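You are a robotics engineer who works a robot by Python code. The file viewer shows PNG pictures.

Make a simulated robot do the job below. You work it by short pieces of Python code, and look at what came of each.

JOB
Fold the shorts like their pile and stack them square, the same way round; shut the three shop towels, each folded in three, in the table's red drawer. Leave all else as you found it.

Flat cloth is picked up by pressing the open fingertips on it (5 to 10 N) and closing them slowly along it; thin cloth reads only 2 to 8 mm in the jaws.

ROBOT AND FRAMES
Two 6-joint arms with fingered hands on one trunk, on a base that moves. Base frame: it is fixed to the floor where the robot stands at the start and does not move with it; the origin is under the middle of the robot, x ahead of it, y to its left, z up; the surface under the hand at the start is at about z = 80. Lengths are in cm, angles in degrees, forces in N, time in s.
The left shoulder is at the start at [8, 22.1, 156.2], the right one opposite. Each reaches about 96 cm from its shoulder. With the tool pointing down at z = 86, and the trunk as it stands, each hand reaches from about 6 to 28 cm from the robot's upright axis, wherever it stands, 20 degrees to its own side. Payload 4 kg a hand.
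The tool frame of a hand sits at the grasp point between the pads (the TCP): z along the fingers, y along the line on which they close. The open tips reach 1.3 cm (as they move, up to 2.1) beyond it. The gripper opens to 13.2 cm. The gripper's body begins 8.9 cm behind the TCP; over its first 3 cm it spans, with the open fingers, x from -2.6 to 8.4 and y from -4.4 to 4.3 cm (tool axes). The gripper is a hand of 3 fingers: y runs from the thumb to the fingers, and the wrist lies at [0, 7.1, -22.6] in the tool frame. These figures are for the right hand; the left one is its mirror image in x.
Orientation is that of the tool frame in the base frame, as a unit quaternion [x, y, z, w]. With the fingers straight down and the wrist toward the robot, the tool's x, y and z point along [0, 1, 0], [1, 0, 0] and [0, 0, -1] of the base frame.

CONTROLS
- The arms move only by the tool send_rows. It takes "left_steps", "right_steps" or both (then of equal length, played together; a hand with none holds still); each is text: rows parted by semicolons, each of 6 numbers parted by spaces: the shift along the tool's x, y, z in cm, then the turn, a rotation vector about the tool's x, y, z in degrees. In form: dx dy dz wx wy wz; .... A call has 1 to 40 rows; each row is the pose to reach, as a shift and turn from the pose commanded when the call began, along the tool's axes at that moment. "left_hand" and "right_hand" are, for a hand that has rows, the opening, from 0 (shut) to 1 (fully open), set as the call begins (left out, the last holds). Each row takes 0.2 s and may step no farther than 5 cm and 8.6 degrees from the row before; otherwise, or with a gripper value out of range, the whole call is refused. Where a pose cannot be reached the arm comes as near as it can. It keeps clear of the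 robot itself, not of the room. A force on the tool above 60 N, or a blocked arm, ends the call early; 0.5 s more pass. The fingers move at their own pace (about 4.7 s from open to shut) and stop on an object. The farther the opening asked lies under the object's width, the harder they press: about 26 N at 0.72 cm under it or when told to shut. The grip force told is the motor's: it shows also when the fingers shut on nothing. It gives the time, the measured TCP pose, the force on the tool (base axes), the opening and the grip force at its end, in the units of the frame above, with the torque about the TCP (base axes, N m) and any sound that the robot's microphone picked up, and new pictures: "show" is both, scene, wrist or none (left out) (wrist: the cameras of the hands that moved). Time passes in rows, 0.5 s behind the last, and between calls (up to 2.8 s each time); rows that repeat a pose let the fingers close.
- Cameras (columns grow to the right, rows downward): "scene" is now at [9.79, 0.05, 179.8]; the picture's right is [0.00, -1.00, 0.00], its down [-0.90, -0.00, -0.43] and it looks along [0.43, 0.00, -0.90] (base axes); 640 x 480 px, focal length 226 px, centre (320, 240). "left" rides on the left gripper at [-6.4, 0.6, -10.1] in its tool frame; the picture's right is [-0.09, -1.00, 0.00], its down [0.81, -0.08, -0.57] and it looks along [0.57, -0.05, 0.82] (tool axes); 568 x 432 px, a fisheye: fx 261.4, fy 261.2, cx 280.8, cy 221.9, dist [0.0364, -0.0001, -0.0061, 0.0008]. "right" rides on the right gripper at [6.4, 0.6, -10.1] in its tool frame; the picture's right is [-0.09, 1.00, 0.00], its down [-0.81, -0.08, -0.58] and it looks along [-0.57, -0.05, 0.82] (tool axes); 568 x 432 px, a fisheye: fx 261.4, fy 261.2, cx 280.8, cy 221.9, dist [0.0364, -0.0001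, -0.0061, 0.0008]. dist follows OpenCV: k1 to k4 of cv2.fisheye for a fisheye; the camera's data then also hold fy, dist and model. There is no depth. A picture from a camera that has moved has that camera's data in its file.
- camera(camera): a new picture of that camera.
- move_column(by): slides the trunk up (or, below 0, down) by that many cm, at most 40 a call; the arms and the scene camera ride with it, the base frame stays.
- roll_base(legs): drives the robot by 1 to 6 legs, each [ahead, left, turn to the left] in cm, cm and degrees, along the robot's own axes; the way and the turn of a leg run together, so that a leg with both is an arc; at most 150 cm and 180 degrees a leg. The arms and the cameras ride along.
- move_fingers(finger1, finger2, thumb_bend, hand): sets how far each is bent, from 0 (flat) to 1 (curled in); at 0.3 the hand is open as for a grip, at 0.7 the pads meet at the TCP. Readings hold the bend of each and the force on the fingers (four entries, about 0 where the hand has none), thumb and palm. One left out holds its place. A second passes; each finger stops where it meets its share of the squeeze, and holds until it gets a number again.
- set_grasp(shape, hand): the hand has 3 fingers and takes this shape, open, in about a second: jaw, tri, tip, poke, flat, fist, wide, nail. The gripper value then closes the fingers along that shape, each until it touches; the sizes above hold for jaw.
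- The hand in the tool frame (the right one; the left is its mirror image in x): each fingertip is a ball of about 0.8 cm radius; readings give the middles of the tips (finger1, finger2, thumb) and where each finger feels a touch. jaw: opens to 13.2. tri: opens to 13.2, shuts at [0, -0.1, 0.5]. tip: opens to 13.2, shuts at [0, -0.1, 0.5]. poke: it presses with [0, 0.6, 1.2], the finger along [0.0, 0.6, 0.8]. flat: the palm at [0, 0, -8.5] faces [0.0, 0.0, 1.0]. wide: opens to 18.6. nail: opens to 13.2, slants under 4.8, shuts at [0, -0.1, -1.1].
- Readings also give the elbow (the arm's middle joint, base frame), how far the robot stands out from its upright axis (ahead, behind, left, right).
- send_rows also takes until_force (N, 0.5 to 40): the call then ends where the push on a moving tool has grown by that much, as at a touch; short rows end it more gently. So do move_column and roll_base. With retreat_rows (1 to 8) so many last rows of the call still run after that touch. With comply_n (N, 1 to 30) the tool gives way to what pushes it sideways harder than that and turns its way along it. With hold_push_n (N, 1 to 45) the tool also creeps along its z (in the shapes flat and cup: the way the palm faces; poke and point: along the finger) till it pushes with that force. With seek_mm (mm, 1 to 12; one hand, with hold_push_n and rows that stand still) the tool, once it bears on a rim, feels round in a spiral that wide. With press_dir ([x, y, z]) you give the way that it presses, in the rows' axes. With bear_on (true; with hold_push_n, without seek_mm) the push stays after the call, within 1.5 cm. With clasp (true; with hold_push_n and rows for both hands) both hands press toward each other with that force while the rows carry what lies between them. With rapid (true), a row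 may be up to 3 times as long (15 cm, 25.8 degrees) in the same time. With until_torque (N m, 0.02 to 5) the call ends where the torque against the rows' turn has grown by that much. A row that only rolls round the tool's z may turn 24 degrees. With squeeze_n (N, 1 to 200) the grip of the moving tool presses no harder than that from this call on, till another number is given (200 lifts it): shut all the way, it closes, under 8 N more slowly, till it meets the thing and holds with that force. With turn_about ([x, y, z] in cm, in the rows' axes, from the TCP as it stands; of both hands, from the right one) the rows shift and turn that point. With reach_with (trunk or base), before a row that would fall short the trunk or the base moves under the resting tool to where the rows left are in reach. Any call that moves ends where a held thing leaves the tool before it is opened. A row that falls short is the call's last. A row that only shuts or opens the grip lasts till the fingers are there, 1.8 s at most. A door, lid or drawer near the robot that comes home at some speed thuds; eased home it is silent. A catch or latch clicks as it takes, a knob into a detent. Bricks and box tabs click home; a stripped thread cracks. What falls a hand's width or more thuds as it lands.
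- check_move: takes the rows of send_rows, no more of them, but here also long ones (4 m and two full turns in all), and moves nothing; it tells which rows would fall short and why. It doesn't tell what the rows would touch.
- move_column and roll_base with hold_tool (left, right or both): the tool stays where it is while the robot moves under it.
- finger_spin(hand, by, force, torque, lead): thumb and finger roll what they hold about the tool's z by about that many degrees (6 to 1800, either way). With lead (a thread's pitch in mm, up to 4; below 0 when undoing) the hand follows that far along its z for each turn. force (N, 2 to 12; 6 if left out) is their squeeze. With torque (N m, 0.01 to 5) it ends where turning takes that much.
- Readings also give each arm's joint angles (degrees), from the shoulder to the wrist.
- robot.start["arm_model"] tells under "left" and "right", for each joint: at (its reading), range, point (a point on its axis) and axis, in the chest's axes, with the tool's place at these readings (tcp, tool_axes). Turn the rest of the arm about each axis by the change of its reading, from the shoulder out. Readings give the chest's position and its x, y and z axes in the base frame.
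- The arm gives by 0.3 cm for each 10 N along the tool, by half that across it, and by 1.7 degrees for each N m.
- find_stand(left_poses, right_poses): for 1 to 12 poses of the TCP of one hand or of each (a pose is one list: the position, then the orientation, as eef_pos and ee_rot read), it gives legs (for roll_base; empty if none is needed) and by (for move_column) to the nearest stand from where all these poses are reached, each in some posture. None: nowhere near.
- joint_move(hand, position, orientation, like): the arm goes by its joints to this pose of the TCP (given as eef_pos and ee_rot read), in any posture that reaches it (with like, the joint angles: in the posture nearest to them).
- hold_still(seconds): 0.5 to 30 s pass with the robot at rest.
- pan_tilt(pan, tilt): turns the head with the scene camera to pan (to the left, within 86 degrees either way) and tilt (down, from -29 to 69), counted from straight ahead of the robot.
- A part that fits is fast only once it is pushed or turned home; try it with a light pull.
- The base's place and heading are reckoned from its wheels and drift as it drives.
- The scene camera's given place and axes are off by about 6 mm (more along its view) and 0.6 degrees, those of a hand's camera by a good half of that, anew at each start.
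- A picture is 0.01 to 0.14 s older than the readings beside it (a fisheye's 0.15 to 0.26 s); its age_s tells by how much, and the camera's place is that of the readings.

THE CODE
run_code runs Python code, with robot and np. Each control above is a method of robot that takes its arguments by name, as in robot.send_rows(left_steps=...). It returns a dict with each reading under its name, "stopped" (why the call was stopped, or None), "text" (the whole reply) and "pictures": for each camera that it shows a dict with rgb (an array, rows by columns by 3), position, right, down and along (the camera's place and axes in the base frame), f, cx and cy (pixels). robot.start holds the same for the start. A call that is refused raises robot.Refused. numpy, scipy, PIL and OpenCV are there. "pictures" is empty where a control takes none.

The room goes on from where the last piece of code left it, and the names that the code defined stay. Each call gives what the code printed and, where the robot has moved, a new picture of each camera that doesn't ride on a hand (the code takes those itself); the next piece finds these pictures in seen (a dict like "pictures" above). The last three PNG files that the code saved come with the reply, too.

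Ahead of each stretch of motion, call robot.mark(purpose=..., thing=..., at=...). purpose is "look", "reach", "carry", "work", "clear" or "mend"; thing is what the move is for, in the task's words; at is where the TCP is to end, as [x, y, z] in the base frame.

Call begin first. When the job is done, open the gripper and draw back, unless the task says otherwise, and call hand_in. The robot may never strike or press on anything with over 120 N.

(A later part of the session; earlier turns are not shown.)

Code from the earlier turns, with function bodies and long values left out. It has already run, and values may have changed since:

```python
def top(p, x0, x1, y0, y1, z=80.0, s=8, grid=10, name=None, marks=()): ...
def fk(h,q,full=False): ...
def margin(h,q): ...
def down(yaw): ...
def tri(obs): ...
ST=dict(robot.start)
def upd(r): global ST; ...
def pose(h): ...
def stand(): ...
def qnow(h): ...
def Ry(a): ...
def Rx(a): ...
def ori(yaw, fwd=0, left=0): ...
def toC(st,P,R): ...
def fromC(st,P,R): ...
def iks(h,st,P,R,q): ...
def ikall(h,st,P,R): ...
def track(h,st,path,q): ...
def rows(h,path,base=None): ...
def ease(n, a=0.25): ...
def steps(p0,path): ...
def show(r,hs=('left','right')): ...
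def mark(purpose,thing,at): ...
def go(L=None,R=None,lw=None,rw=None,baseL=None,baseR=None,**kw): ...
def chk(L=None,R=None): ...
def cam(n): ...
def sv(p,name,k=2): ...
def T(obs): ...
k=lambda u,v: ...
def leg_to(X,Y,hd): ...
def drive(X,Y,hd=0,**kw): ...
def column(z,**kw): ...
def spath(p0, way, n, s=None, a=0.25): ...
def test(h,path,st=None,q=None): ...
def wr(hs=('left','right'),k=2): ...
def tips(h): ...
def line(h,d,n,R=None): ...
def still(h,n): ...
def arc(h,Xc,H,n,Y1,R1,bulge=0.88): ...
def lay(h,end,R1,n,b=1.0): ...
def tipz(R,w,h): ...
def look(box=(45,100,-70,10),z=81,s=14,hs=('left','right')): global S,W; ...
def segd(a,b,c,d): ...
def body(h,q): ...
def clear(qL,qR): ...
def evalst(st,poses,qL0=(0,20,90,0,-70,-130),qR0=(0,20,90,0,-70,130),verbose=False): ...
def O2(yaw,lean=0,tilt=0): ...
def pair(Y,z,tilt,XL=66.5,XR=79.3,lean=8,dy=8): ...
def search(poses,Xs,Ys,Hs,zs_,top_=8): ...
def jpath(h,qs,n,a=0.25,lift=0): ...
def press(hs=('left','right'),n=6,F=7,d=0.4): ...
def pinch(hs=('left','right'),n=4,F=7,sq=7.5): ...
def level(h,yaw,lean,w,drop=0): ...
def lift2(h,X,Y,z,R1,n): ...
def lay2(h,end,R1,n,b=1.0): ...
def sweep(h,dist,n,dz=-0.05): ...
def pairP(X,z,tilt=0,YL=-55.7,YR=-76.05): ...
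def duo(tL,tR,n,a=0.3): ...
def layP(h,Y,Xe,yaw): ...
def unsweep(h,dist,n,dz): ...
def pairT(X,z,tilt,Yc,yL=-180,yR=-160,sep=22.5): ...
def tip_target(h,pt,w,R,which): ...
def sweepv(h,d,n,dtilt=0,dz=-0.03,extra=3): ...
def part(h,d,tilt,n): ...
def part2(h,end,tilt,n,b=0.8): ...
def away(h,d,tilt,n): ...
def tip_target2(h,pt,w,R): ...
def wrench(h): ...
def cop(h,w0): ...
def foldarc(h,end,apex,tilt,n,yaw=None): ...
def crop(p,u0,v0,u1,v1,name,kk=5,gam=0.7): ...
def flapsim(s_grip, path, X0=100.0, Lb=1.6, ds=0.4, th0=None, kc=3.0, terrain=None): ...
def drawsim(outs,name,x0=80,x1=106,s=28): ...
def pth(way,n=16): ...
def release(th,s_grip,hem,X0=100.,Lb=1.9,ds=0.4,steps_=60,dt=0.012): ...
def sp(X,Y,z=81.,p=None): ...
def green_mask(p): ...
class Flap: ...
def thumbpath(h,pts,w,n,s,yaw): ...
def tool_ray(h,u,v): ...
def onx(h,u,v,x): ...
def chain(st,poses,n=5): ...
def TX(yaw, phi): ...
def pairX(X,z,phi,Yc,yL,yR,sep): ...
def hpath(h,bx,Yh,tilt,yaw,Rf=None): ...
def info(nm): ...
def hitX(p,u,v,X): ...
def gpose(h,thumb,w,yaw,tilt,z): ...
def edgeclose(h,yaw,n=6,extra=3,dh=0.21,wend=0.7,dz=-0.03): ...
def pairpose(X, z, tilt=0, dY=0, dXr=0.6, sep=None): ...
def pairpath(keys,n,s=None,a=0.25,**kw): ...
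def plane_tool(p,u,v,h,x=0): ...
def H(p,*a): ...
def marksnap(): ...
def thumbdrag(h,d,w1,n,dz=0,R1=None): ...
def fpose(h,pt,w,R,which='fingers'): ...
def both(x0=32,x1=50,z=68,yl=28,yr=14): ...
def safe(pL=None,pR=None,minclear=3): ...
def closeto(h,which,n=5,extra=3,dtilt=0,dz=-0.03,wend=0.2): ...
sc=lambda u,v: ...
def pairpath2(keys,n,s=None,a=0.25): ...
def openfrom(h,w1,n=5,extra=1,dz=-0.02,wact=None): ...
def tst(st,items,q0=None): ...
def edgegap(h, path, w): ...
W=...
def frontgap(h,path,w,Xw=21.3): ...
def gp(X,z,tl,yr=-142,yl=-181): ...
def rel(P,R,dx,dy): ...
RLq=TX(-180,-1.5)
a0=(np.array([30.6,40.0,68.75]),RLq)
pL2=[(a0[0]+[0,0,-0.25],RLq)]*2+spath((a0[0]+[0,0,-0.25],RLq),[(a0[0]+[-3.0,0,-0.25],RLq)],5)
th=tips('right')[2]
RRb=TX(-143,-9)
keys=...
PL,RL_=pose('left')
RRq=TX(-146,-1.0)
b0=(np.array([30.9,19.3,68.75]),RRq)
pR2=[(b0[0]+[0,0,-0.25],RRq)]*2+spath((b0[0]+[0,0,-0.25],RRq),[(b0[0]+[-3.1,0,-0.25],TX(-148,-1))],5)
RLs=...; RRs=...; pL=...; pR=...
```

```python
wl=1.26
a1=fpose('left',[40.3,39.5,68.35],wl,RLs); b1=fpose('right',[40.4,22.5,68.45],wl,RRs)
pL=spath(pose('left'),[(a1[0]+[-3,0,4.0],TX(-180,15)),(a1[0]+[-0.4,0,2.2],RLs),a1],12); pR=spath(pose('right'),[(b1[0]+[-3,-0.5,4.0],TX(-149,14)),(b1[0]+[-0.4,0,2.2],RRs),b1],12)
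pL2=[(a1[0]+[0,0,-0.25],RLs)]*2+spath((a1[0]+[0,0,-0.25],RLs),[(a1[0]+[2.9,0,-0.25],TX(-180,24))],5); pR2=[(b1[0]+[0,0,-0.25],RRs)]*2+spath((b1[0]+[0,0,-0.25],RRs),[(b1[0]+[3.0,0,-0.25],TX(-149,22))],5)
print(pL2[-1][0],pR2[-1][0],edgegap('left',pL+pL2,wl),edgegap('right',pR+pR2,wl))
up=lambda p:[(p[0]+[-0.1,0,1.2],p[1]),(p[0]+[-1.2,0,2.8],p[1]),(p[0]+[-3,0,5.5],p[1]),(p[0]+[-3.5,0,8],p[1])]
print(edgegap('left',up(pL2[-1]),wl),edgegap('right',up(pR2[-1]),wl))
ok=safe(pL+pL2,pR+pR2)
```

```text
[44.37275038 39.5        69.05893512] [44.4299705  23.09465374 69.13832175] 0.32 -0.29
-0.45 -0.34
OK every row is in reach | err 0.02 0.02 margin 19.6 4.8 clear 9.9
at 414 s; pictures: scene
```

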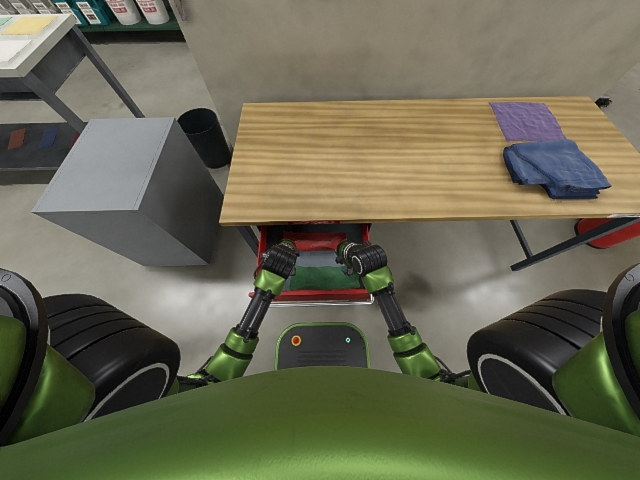

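```python
RLs=TX(-180,29); RRs=TX(-151,28)
a1=fpose('left',[40.1,39.5,68.35],wl,RLs); b1=fpose('right',[40.2,22.0,68.45],wl,RRs)
pL=spath(pose('left'),[(a1[0]+[-3,0,4.0],TX(-180,21)),(a1[0]+[-0.4,0,2.2],RLs),a1],12); pR=spath(pose('right'),[(b1[0]+[-3,-0.5,4.0],TX(-149,20)),(b1[0]+[-0.4,0,2.2],RRs),b1],12)
pL2=[(a1[0]+[0,0,-0.25],RLs)]*2+spath((a1[0]+[0,0,-0.25],RLs),[(a1[0]+[3.0,0,-0.25],RLs)],5); pR2=[(b1[0]+[0,0,-0.25],RRs)]*2+spath((b1[0]+[0,0,-0.25],RRs),[(b1[0]+[3.1,0,-0.25],RRs)],5)
g=[edgegap('left',pL+pL2,wl),edgegap('right',pR+pR2,wl),edgegap('left',up(pL2[-1]),wl),edgegap('right',up(pR2[-1]),wl)]
print(pL2[-1][0],pR2[-1][0],g); test('right',pR+pR2); test('left',pL+pL2)
print('wrists',[(p[0]+p[1]@np.array([0,7.1,-22.6])).round(1) for p in (a1,b1)])
if safe(pL+pL2,pR+pR2) and min(g)>0.25:
    mark('carry','red shop towel',pL2[-1][0])
    go(pL,pR)
    go(pL2,pR2,hold_push_n=3.5)
    look(box=(15,60,5,55),z=67.8,s=20); both(36,54,z=67.8,yl=29,yr=14)
```

```text
[44.10830137 39.5        69.23058761] [44.19900347 22.49832576 69.31281813] [np.float64(0.82), np.float64(0.8), np.float64(-0.05), np.float64(0.07)]
right err 0.01 margin 5 |j5|min 21 dq 6 end [-15. -10.  96.  38. -22. 139.] steps [1.5 3.4]
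left err 0.02 margin 20 |j5|min 27 dq 7 end [ -22.  -12.   97.  -53.  -27. -122.] steps [1.4 3.6]
wrists [array([23.9, 39.5, 85.8]), array([26.3, 14.3, 86.2])]
OK every row is in reach | err 0.02 0.01 margin 19.8 5.0 clear 10.5
at 414 s; pictures: scene
```

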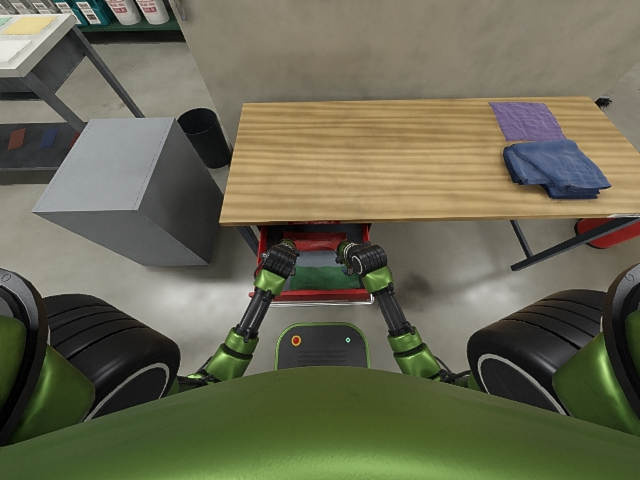

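```python
mark('carry','red shop towel',pL2[-1][0])
go(pL,pR)
go(pL2,pR2,hold_push_n=3.5)
look(box=(15,60,5,55),z=67.8,s=20); both(36,54,z=67.8,yl=29,yr=14)
```

```text
t 416.6 stopped None
  left [41.1  39.51 69.42] z [ 0.49  0.   -0.87] yaw -180 F [ 0.3 -0.8 -0.9] w 1.25 g 0.1 q [ -25.  -17.  101.  -56.  -29. -118.]
  right [41.12 22.49 69.56] z [ 0.41  0.22 -0.88] yaw -151 F [-0.3 -1.2  1.2] w 1.3 g 0.1 q [-17. -15. 100.  34. -21. 143.]
  stand [ -7.9  28.8  -0.4 130. ]
t 418.6 stopped None
  left [44.15 39.45 69.21] z [ 0.48 -0.   -0.87] yaw 180 F [-0.8 -0.6 -1.8] w 1.34 g 0.1 q [ -22.  -13.   97.  -52.  -27. -122.]
  right [43.98 22.39 69.78] z [ 0.41  0.23 -0.88] yaw -151 F [-0.6 -1.1  1.1] w 1.3 g 0.0 q [-15. -11.  97.  37. -23. 140.]
  stand [ -7.9  28.8  -0.4 130. ]
LOG 86
at 419 s; pictures: scene, l.png, r.png, a.png
```

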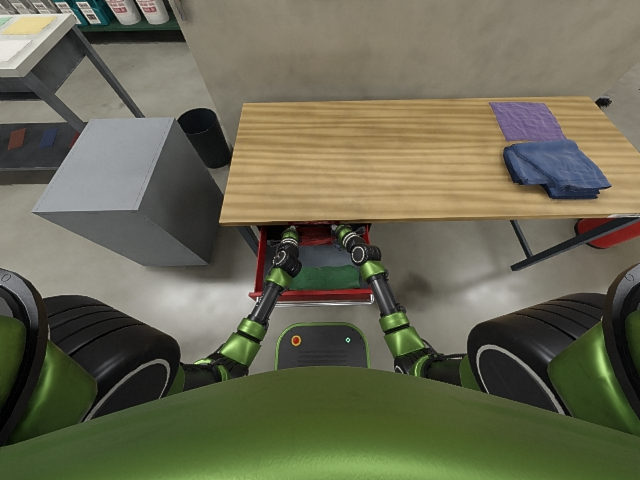

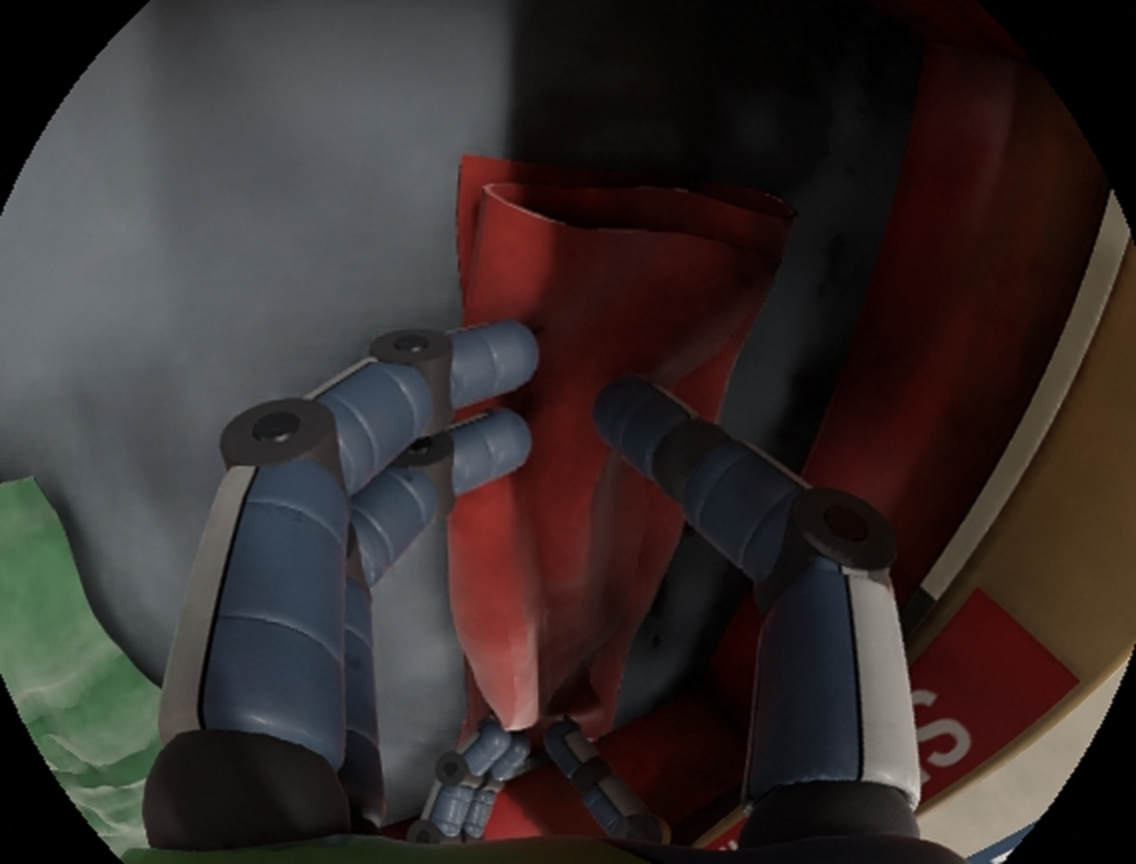

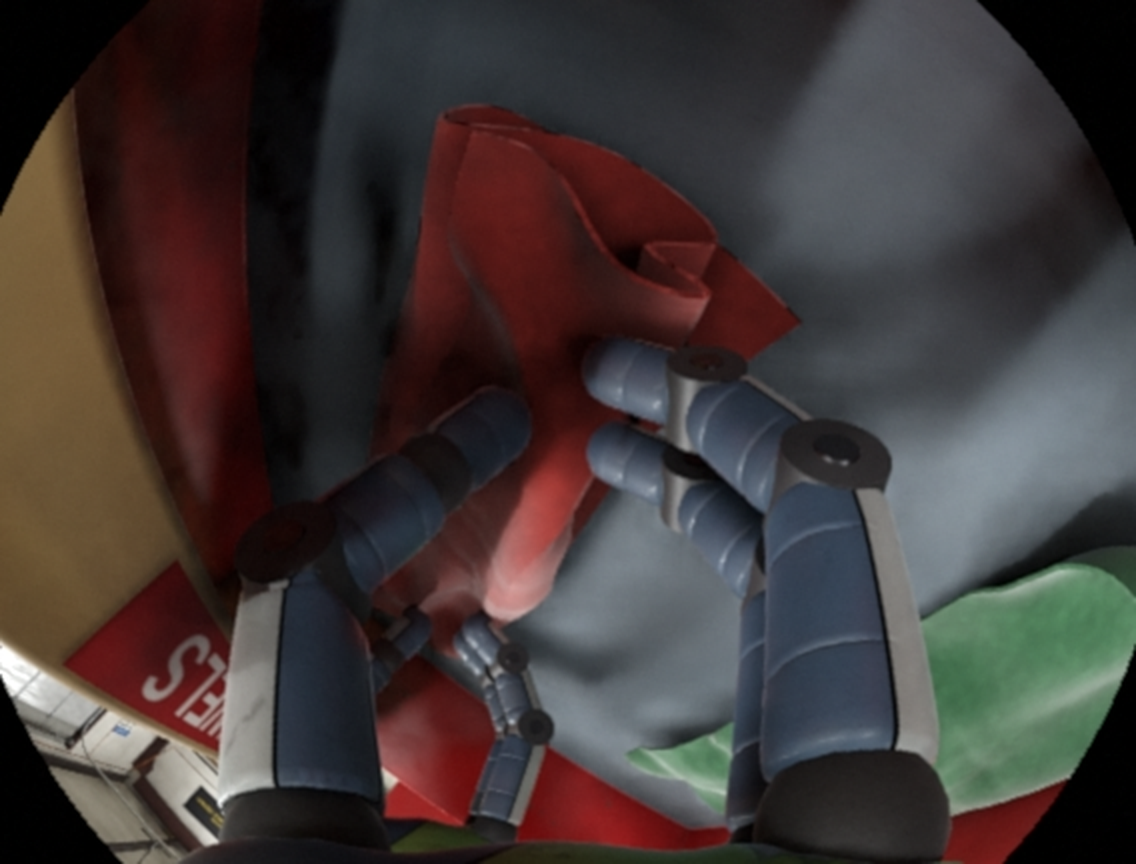

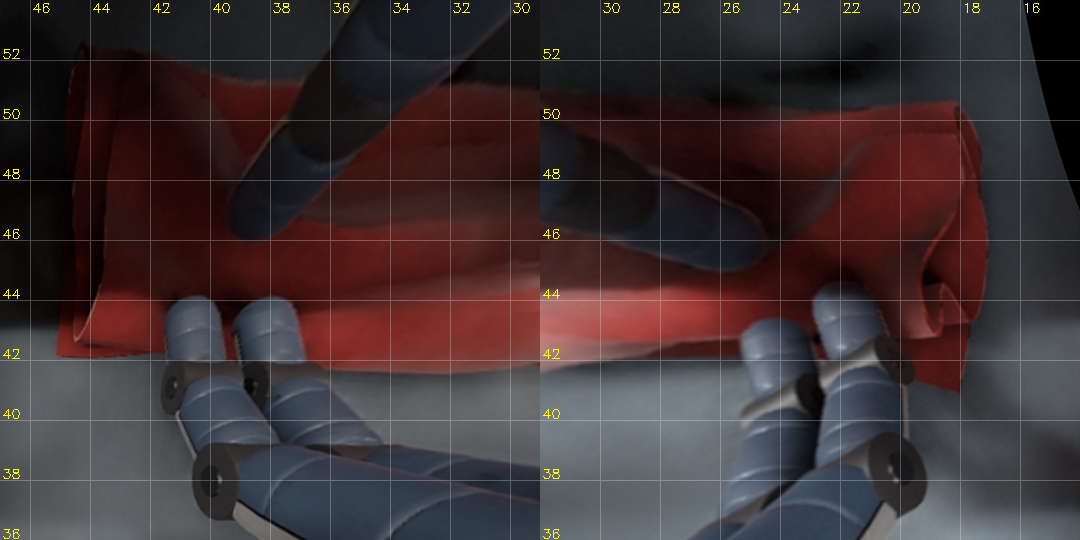

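```python
PL,RL_=pose('left'); PR,RR_=pose('right')
pL=spath((PL,RL_),[(PL+[-0.7,0,1.1],RL_),(PL+[-2.6,0,3.2],RL_),(PL+[-4,0,10],TX(-180,23)),(np.array([44,39,88.]),TX(-180,12)),(np.array([54,38.8,91]),TX(-180,0))],20,a=0.2)
pR=spath((PR,RR_),[(PR+[-0.7,0,1.1],RR_),(PR+[-2.6,-0.3,3.2],RR_),(PR+[-4,-2,10],TX(-150,22)),(np.array([44,18,88.]),TX(-151,12)),(np.array([54,16.5,91]),TX(-152,0))],20,a=0.2)
g=(edgegap('left',pL,1.3),edgegap('right',pR,1.3)); print(g)
if safe(pL,pR) and min(g)>0.25:
    mark('clear','red shop towel',pL[-1][0])
    go(pL,pR)
    S=cam('scene'); top(S,15,60,5,55,z=67.8,s=20,grid=5,name='l.png'); top(S,48,122,-95,-40,z=80.3,s=14,grid=5,name='a.png')
```

```text
(np.float64(0.44), np.float64(0.4))
OK every row is in reach | err 0.02 0.02 margin 3.8 7.9 clear 11.1
t 423.9 stopped None
  left [54.02 38.77 90.97] z [ 0.  0. -1.] yaw 180 F [-0.7 -0.4  0.1] w 1.18 g 0.1 q [ -14.   23.  103.  -10.  -86. -168.]
  right [54.01 16.43 90.96] z [-0.  0. -1.] yaw -152 F [ 0.1 -0.6  0. ] w 1.3 g 0.0 q [ -8.  23. 103.  13. -87. 163.]
  stand [ -7.7  28.8  -0.4 130. ]
at 424 s; pictures: scene, l.png, a.png
```

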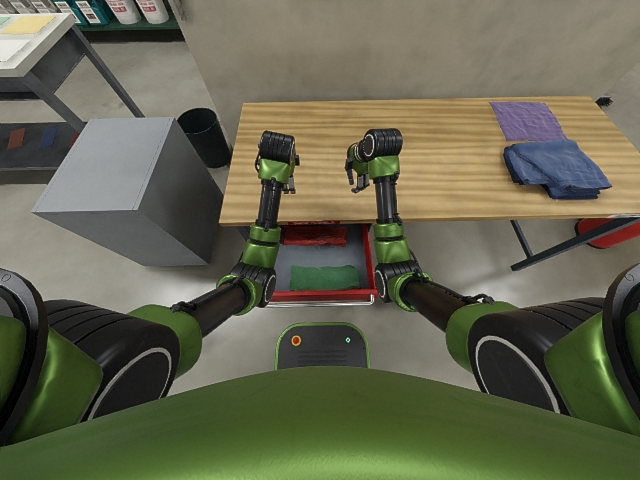

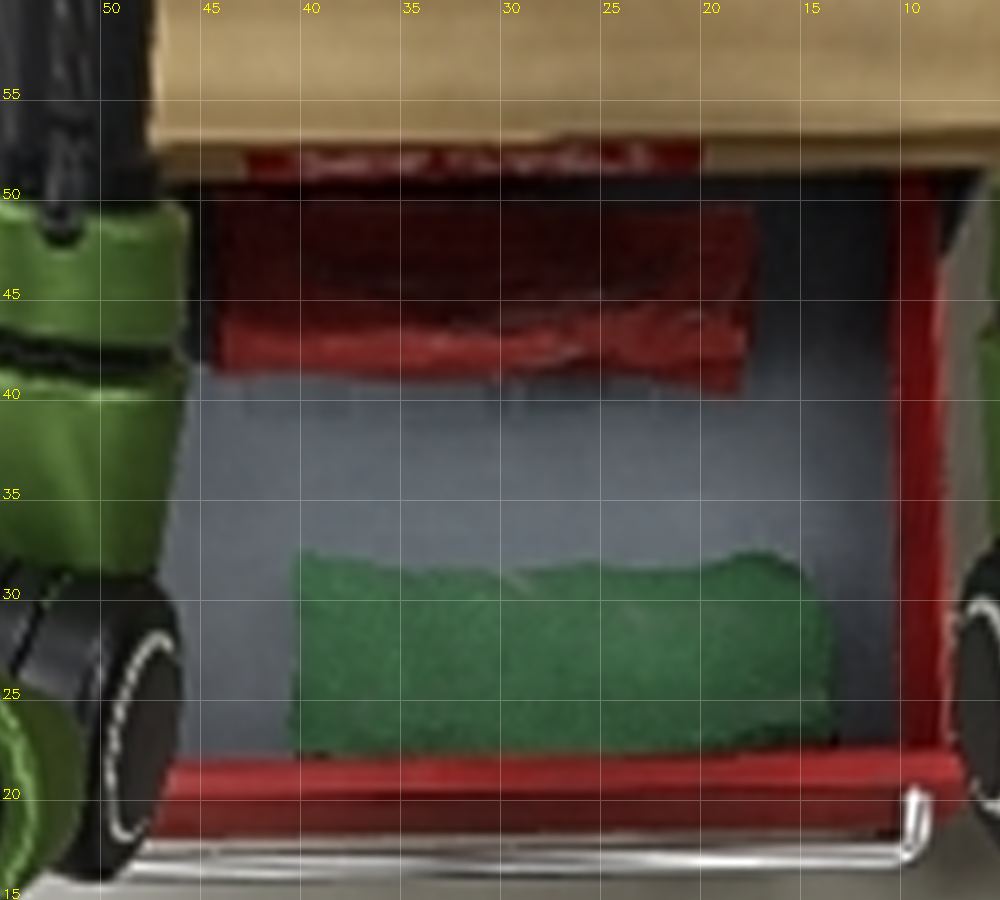

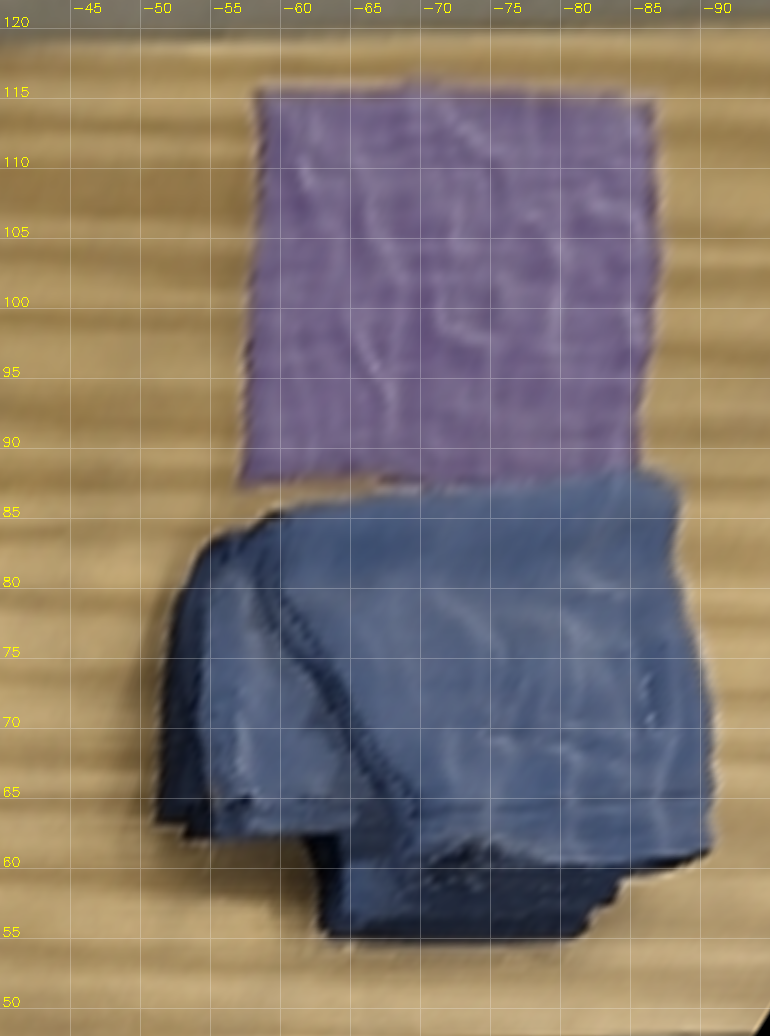

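```python
mark('reach','purple shop towel',[112,-60,83])
r=drive(39,-69.3,0)
look(box=(48,122,-95,-40),z=80.3,s=14)
```

```text
leg [47.07, -97.9, 0.43]
t 429.6 stopped None
  left [ 99.64 -57.7   90.98] z [-0.  0. -1.] yaw -179 F [-0.4 -0.5 -0.3] w 1.18 g 0.1 q [ -14.   23.  103.  -10.  -86. -168.]
  right [ 99.84 -79.97  91.03] z [ 0.  0. -1.] yaw -151 F [ 0.2 -0.2 -0.8] w 1.3 g 0.0 q [ -8.  23. 103.  13. -87. 164.]
  stand [ 38.  -68.4   0.2 130. ]
LOG 87
at 430 s; pictures: scene, l.png, r.png, a.png
```

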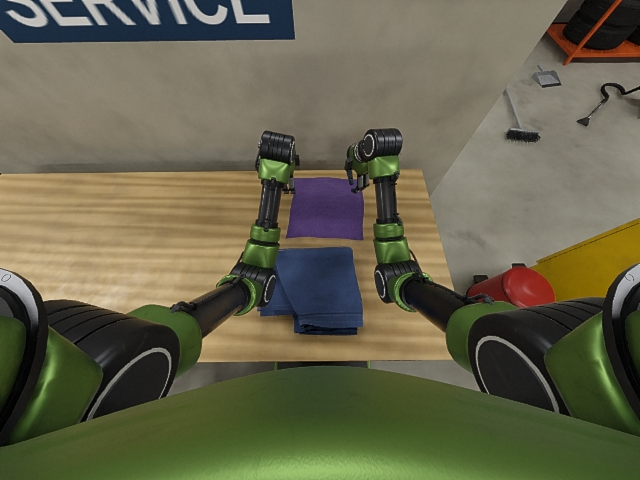

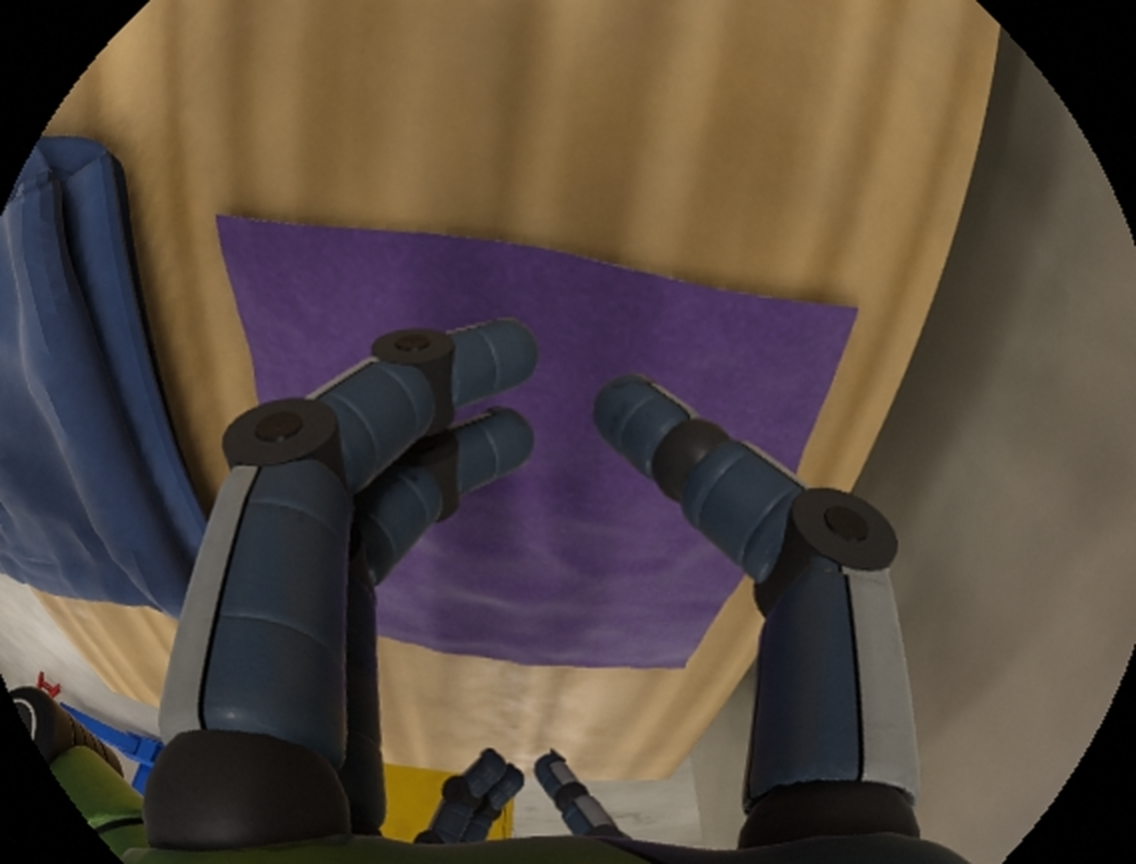

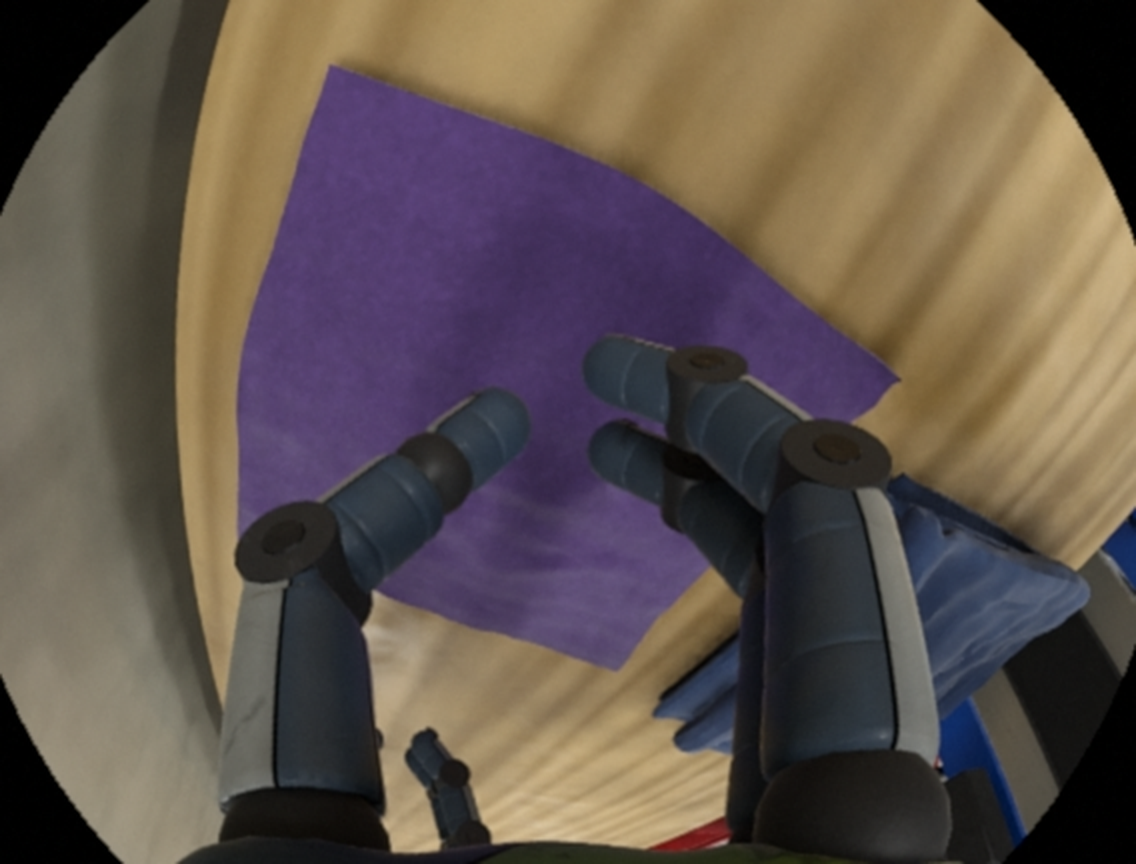

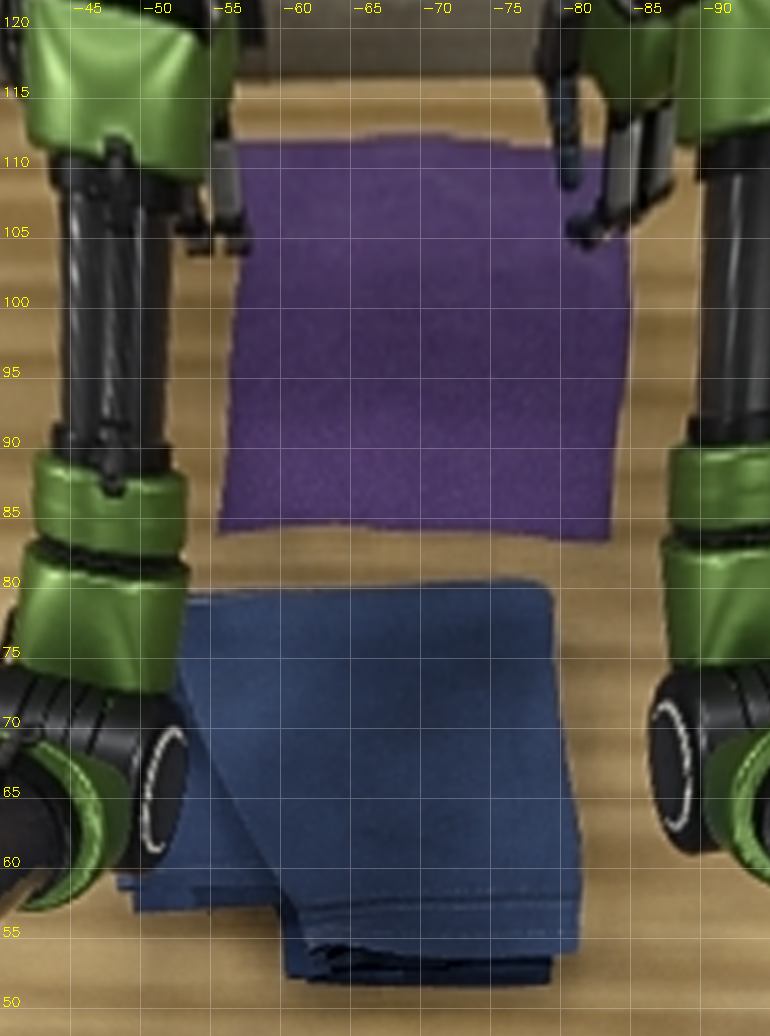

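```python
pl,pr=W['left'],W['right']
cL=H(pl,(858,308,80.3),(800,465,80.3),(685,667,80.3),(216,215,80.3)); cR=H(pr,(330,64,80.3),(300,155,80.3),(265,270,80.3),(901,380,80.3),(460,110,80.3))
print(cL,cR)
print(T([(pr,*k(330,64)),(pl,*k(685,667))]),T([(pl,*k(216,215)),(pr,*k(619,670))]))
```

```text
[(113.1, -56.8, 80.3), (113.2, -65.8, 80.3), (112.0, -85.5, 80.3), (84.2, -55.1, 80.3)] [(111.7, -85.0, 80.3), (111.8, -81.2, 80.3), (112.4, -75.8, 80.3), (82.4, -83.0, 80.3), (106.1, -84.8, 80.3)]
(array([111.7, -85. ,  80.5]), np.float64(1.6)) (array([ 84.3, -55.1,  80.5]), np.float64(0.1))
at 430 s; pictures: none, as the robot has not moved
```

```python
RLq=TX(-182,-1.7); RRq=TX(-152,-1.2); wq=2.65
tL=fpose('left',[112.2,-60.1,81.75],wq,RLq,'thumb'); tR=fpose('right',[111.05,-79.7,81.75],wq,RRq,'thumb')
pL=spath(pose('left'),[(tL[0]+[-1.2,0.2,3.0],RLq),tL],12); pR=spath(pose('right'),[(tR[0]+[-1.2,0,3.0],RRq),tR],12)
print(tL[0],tR[0])
if safe(pL,pR):
    go(pL,pR,lw=wq,rw=wq)
    w0={h:wrench(h) for h in ('left','right')}
    press(n=5,F=7,d=0.6)
    for h in ('left','right'): cop(h,w0[h]); print(tips(h).round(2))
    W=wr(('left','right'))
```

```text
[110.0397339  -60.02456185  82.23433922] [109.13777641 -80.71674732  82.21545765]
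OK every row is in reach | err 0.02 0.01 margin 3.5 8.7 clear 10.2
t 432.4 stopped None
  left [110.12 -60.13  82.27] z [-0.03 -0.   -1.  ] yaw 178 F [-0.6  0.4  0.3] w 2.5 g 0.0 q [ -13.   36.   66.   -8.  -64. -168.]
  right [109.21 -80.8   82.16] z [-0.02 -0.   -1.  ] yaw -152 F [ 0.5 -0.3 -0.6] w 2.67 g 0.0 q [ -6.  33.  71.  14. -68. 158.]
  stand [ 38.2 -68.5   0.2 130. ]
t 434.1 stopped None
  left [110.17 -60.13  81.53] z [-0.02 -0.   -1.  ] yaw 178 F [ 0.5 -1.3  8.5] w 2.58 g 0.0 q [ -13.   36.   65.   -8.  -62. -168.]
  right [109.25 -80.78  81.53] z [-0.01 -0.   -1.  ] yaw -152 F [-0.1 -0.7  8.8] w 2.46 g 0.1 q [ -6.  33.  70.  15. -66. 157.]
  stand [ 37.9 -68.5   0.2 130. ]
left F [ 1.1 -1.7  8.2] cop toward fingers (cm): -0.68
[[108.1  -58.89  81.05]
 [108.04 -61.22  80.99]
 [112.38 -60.2   81.18]]
right F [-0.6 -0.3  9.4] cop toward fingers (cm): -1.59
[[107.92 -82.81  80.99]
 [106.88 -80.76  81.03]
 [111.14 -79.82  81.1 ]]
at 434 s; pictures: scene, l.png, r.png
```

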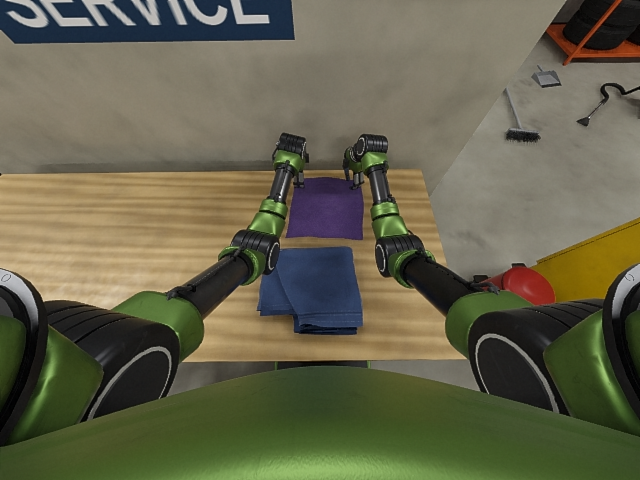

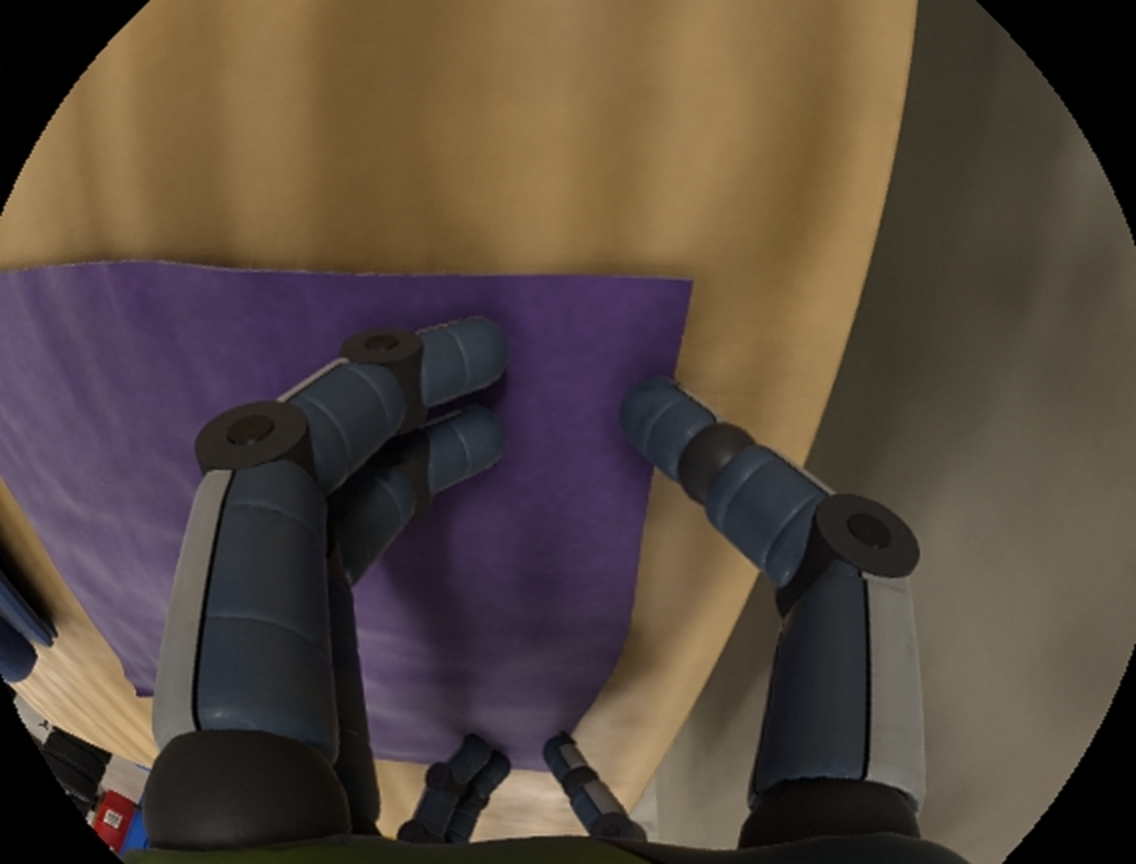

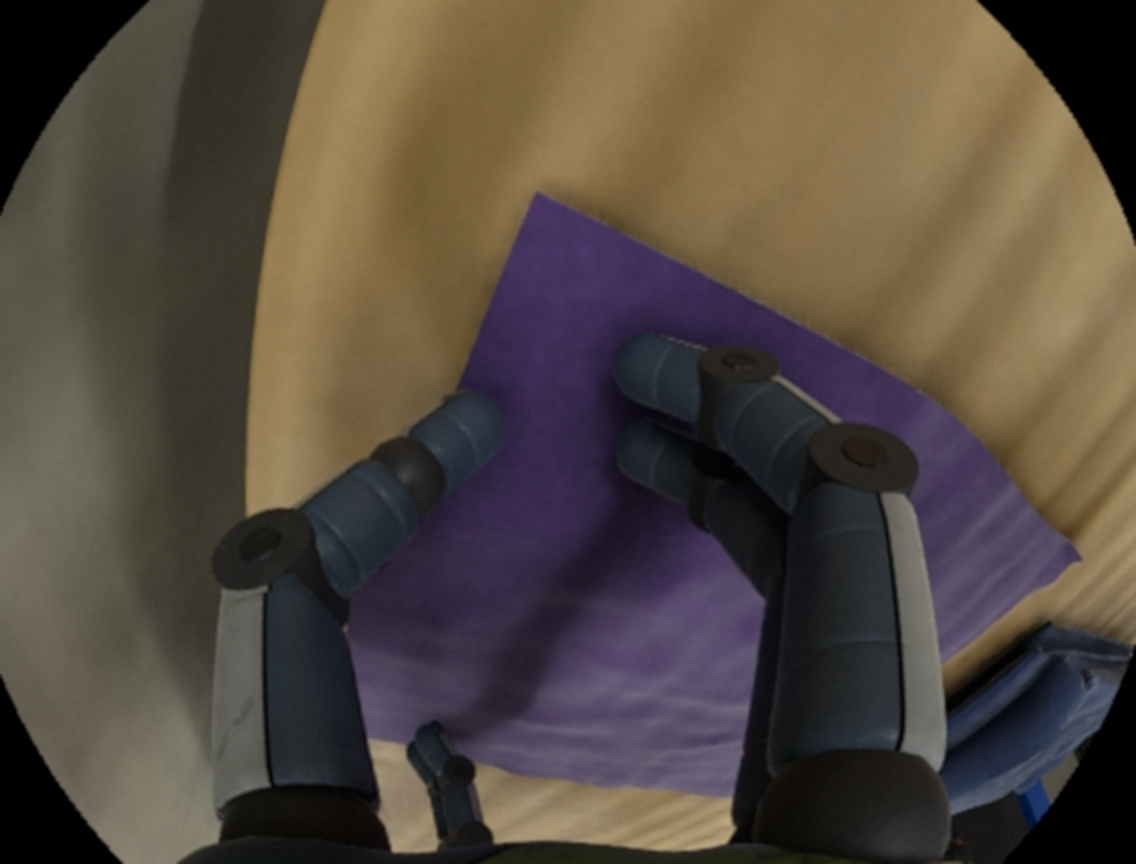

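```python
print(stand()); 
for h in ('left','right'):
    P,R=pose(h); print(h,P.round(2),R.round(2).tolist(),ST[h+'_gripper_width']); print(tips(h)); print(qnow(h).round(1))
W=wr(); S=cam('scene'); top(S,70,125,-100,-40,z=80.5,s=14,grid=5,name='a.png')
```

```text
[ 37.8823933  -68.51264028   0.2287846  129.99      ]
left [110.17 -60.13  81.53] [[-0.03, -1.0, -0.02], [-1.0, 0.03, -0.0], [0.0, 0.02, -1.0]] 2.58
[[108.1  -58.89  81.05]
 [108.04 -61.22  80.99]
 [112.38 -60.2   81.18]]
[ -13.3   35.7   64.9   -7.8  -62.2 -167.5]
right [109.25 -80.78  81.53] [[0.47, -0.88, -0.01], [-0.88, -0.47, -0.0], [-0.0, 0.01, -1.0]] 2.46
[[107.92 -82.81  80.99]
 [106.88 -80.76  81.03]
 [111.14 -79.82  81.1 ]]
[ -6.3  32.7  69.9  14.7 -65.9 157.2]
at 434 s; pictures: l.png, r.png, a.png
```

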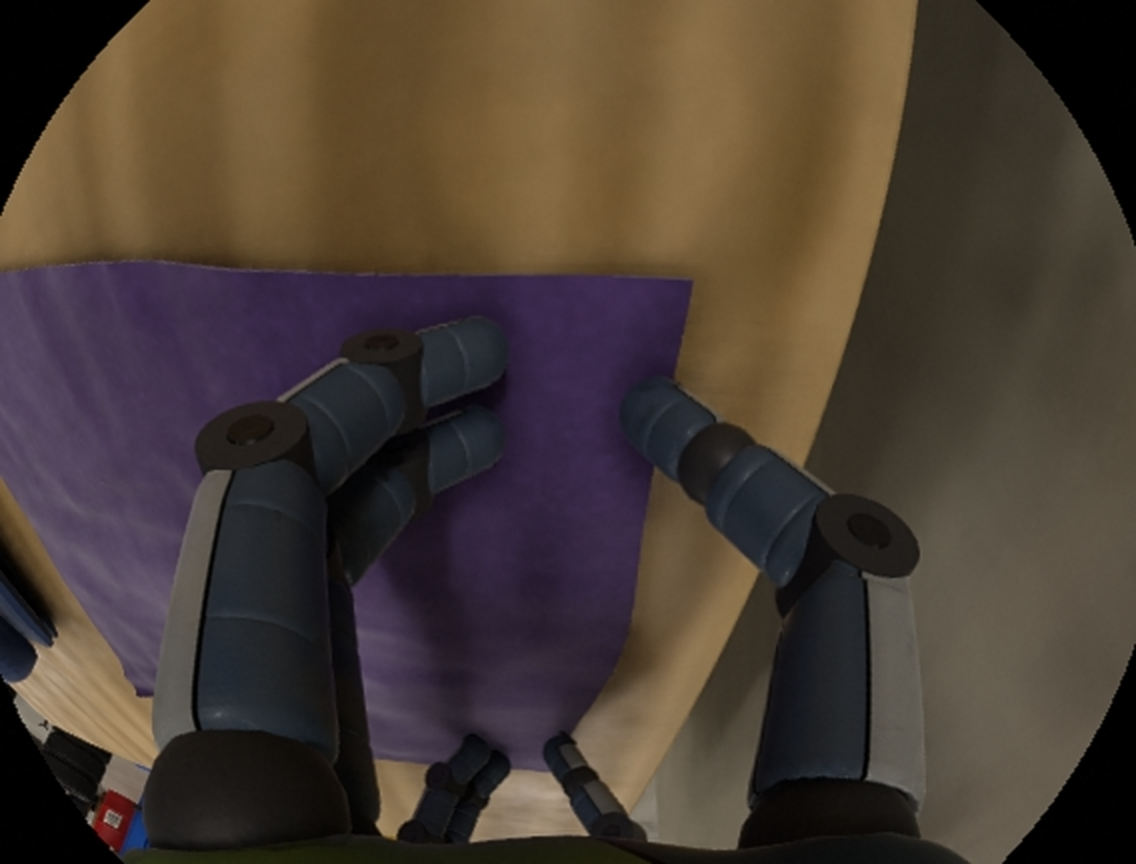

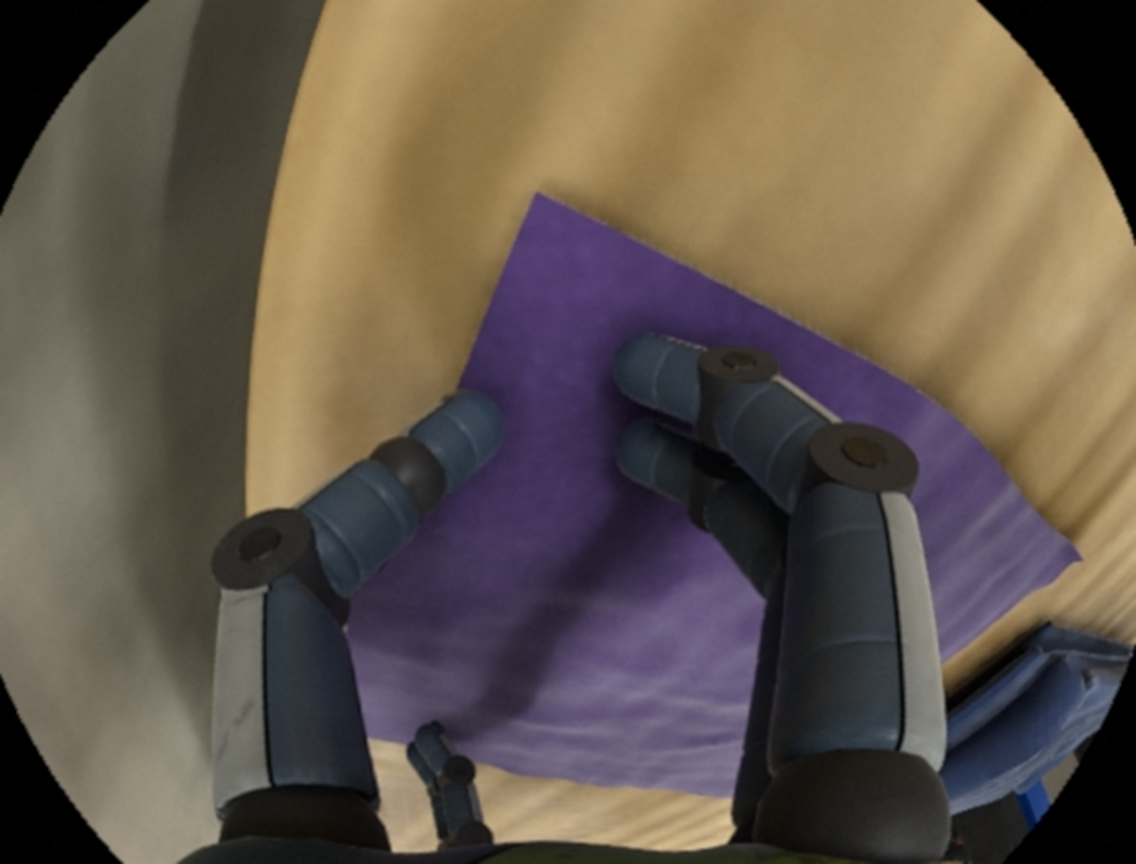

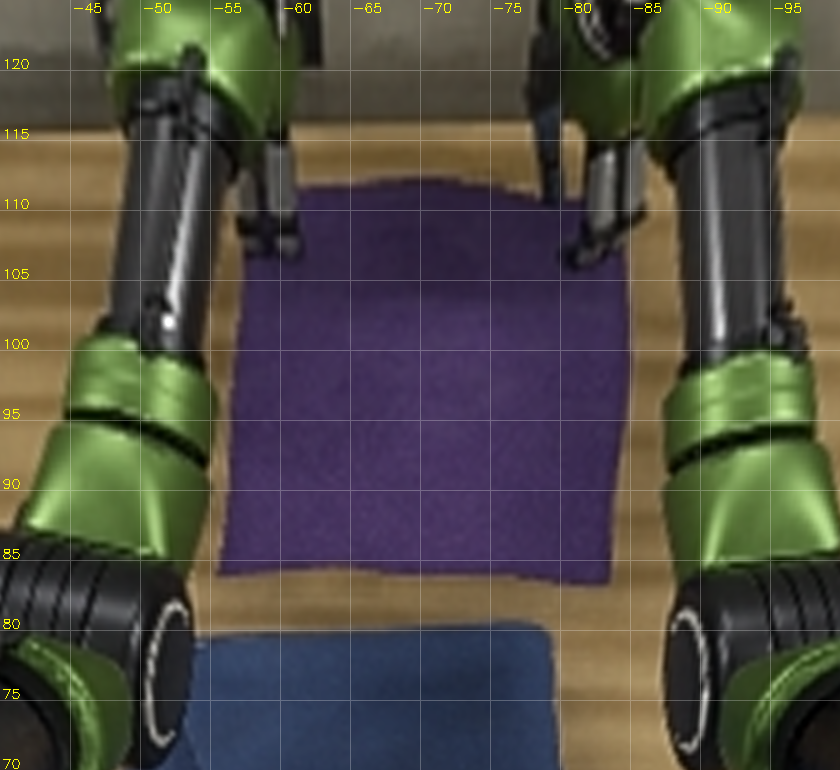

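```python
pL=closeto('left','fingers',n=5,extra=3,dtilt=0.5)
pR=closeto('right','fingers',n=5,extra=3,dtilt=1.0)
pR=[(P+np.array([0,0.6*min(1,(i+1)/5),0]),R) for i,(P,R) in enumerate(pR)]
if safe(pL,pR):
    mark('reach','purple shop towel',pL[-1][0])
    r=go(pL,pR,lw=0,rw=0,hold_push_n=7.5,squeeze_n=14)
    print(tips('left'),tips('right'))
    W=wr()
```

```text
OK every row is in reach | err 0.00 0.01 margin 4.6 14.7 clear 10.6
t 436.3 stopped None
  left [108.86 -60.03  81.39] z [-0.02 -0.   -1.  ] yaw 178 F [-1.1 -0.6  6. ] w 0.14 g 13.5 q [ -14.   33.   69.   -8.  -64. -168.]
  right [108.26 -80.65  81.43] z [ 0.  0. -1.] yaw -152 F [1.6 1.4 6. ] w 0.24 g 14.3 q [ -6.  30.  74.  15. -66. 158.]
  stand [ 38.  -68.5   0.2 130. ]
[[109.09 -58.87  81.26]
 [108.83 -61.21  81.02]
 [109.7  -60.02  81.3 ]] [[108.85 -81.69  80.9 ]
 [107.54 -79.68  81.09]
 [109.63 -79.94  81.18]]
at 437 s; pictures: scene, l.png, r.png
```

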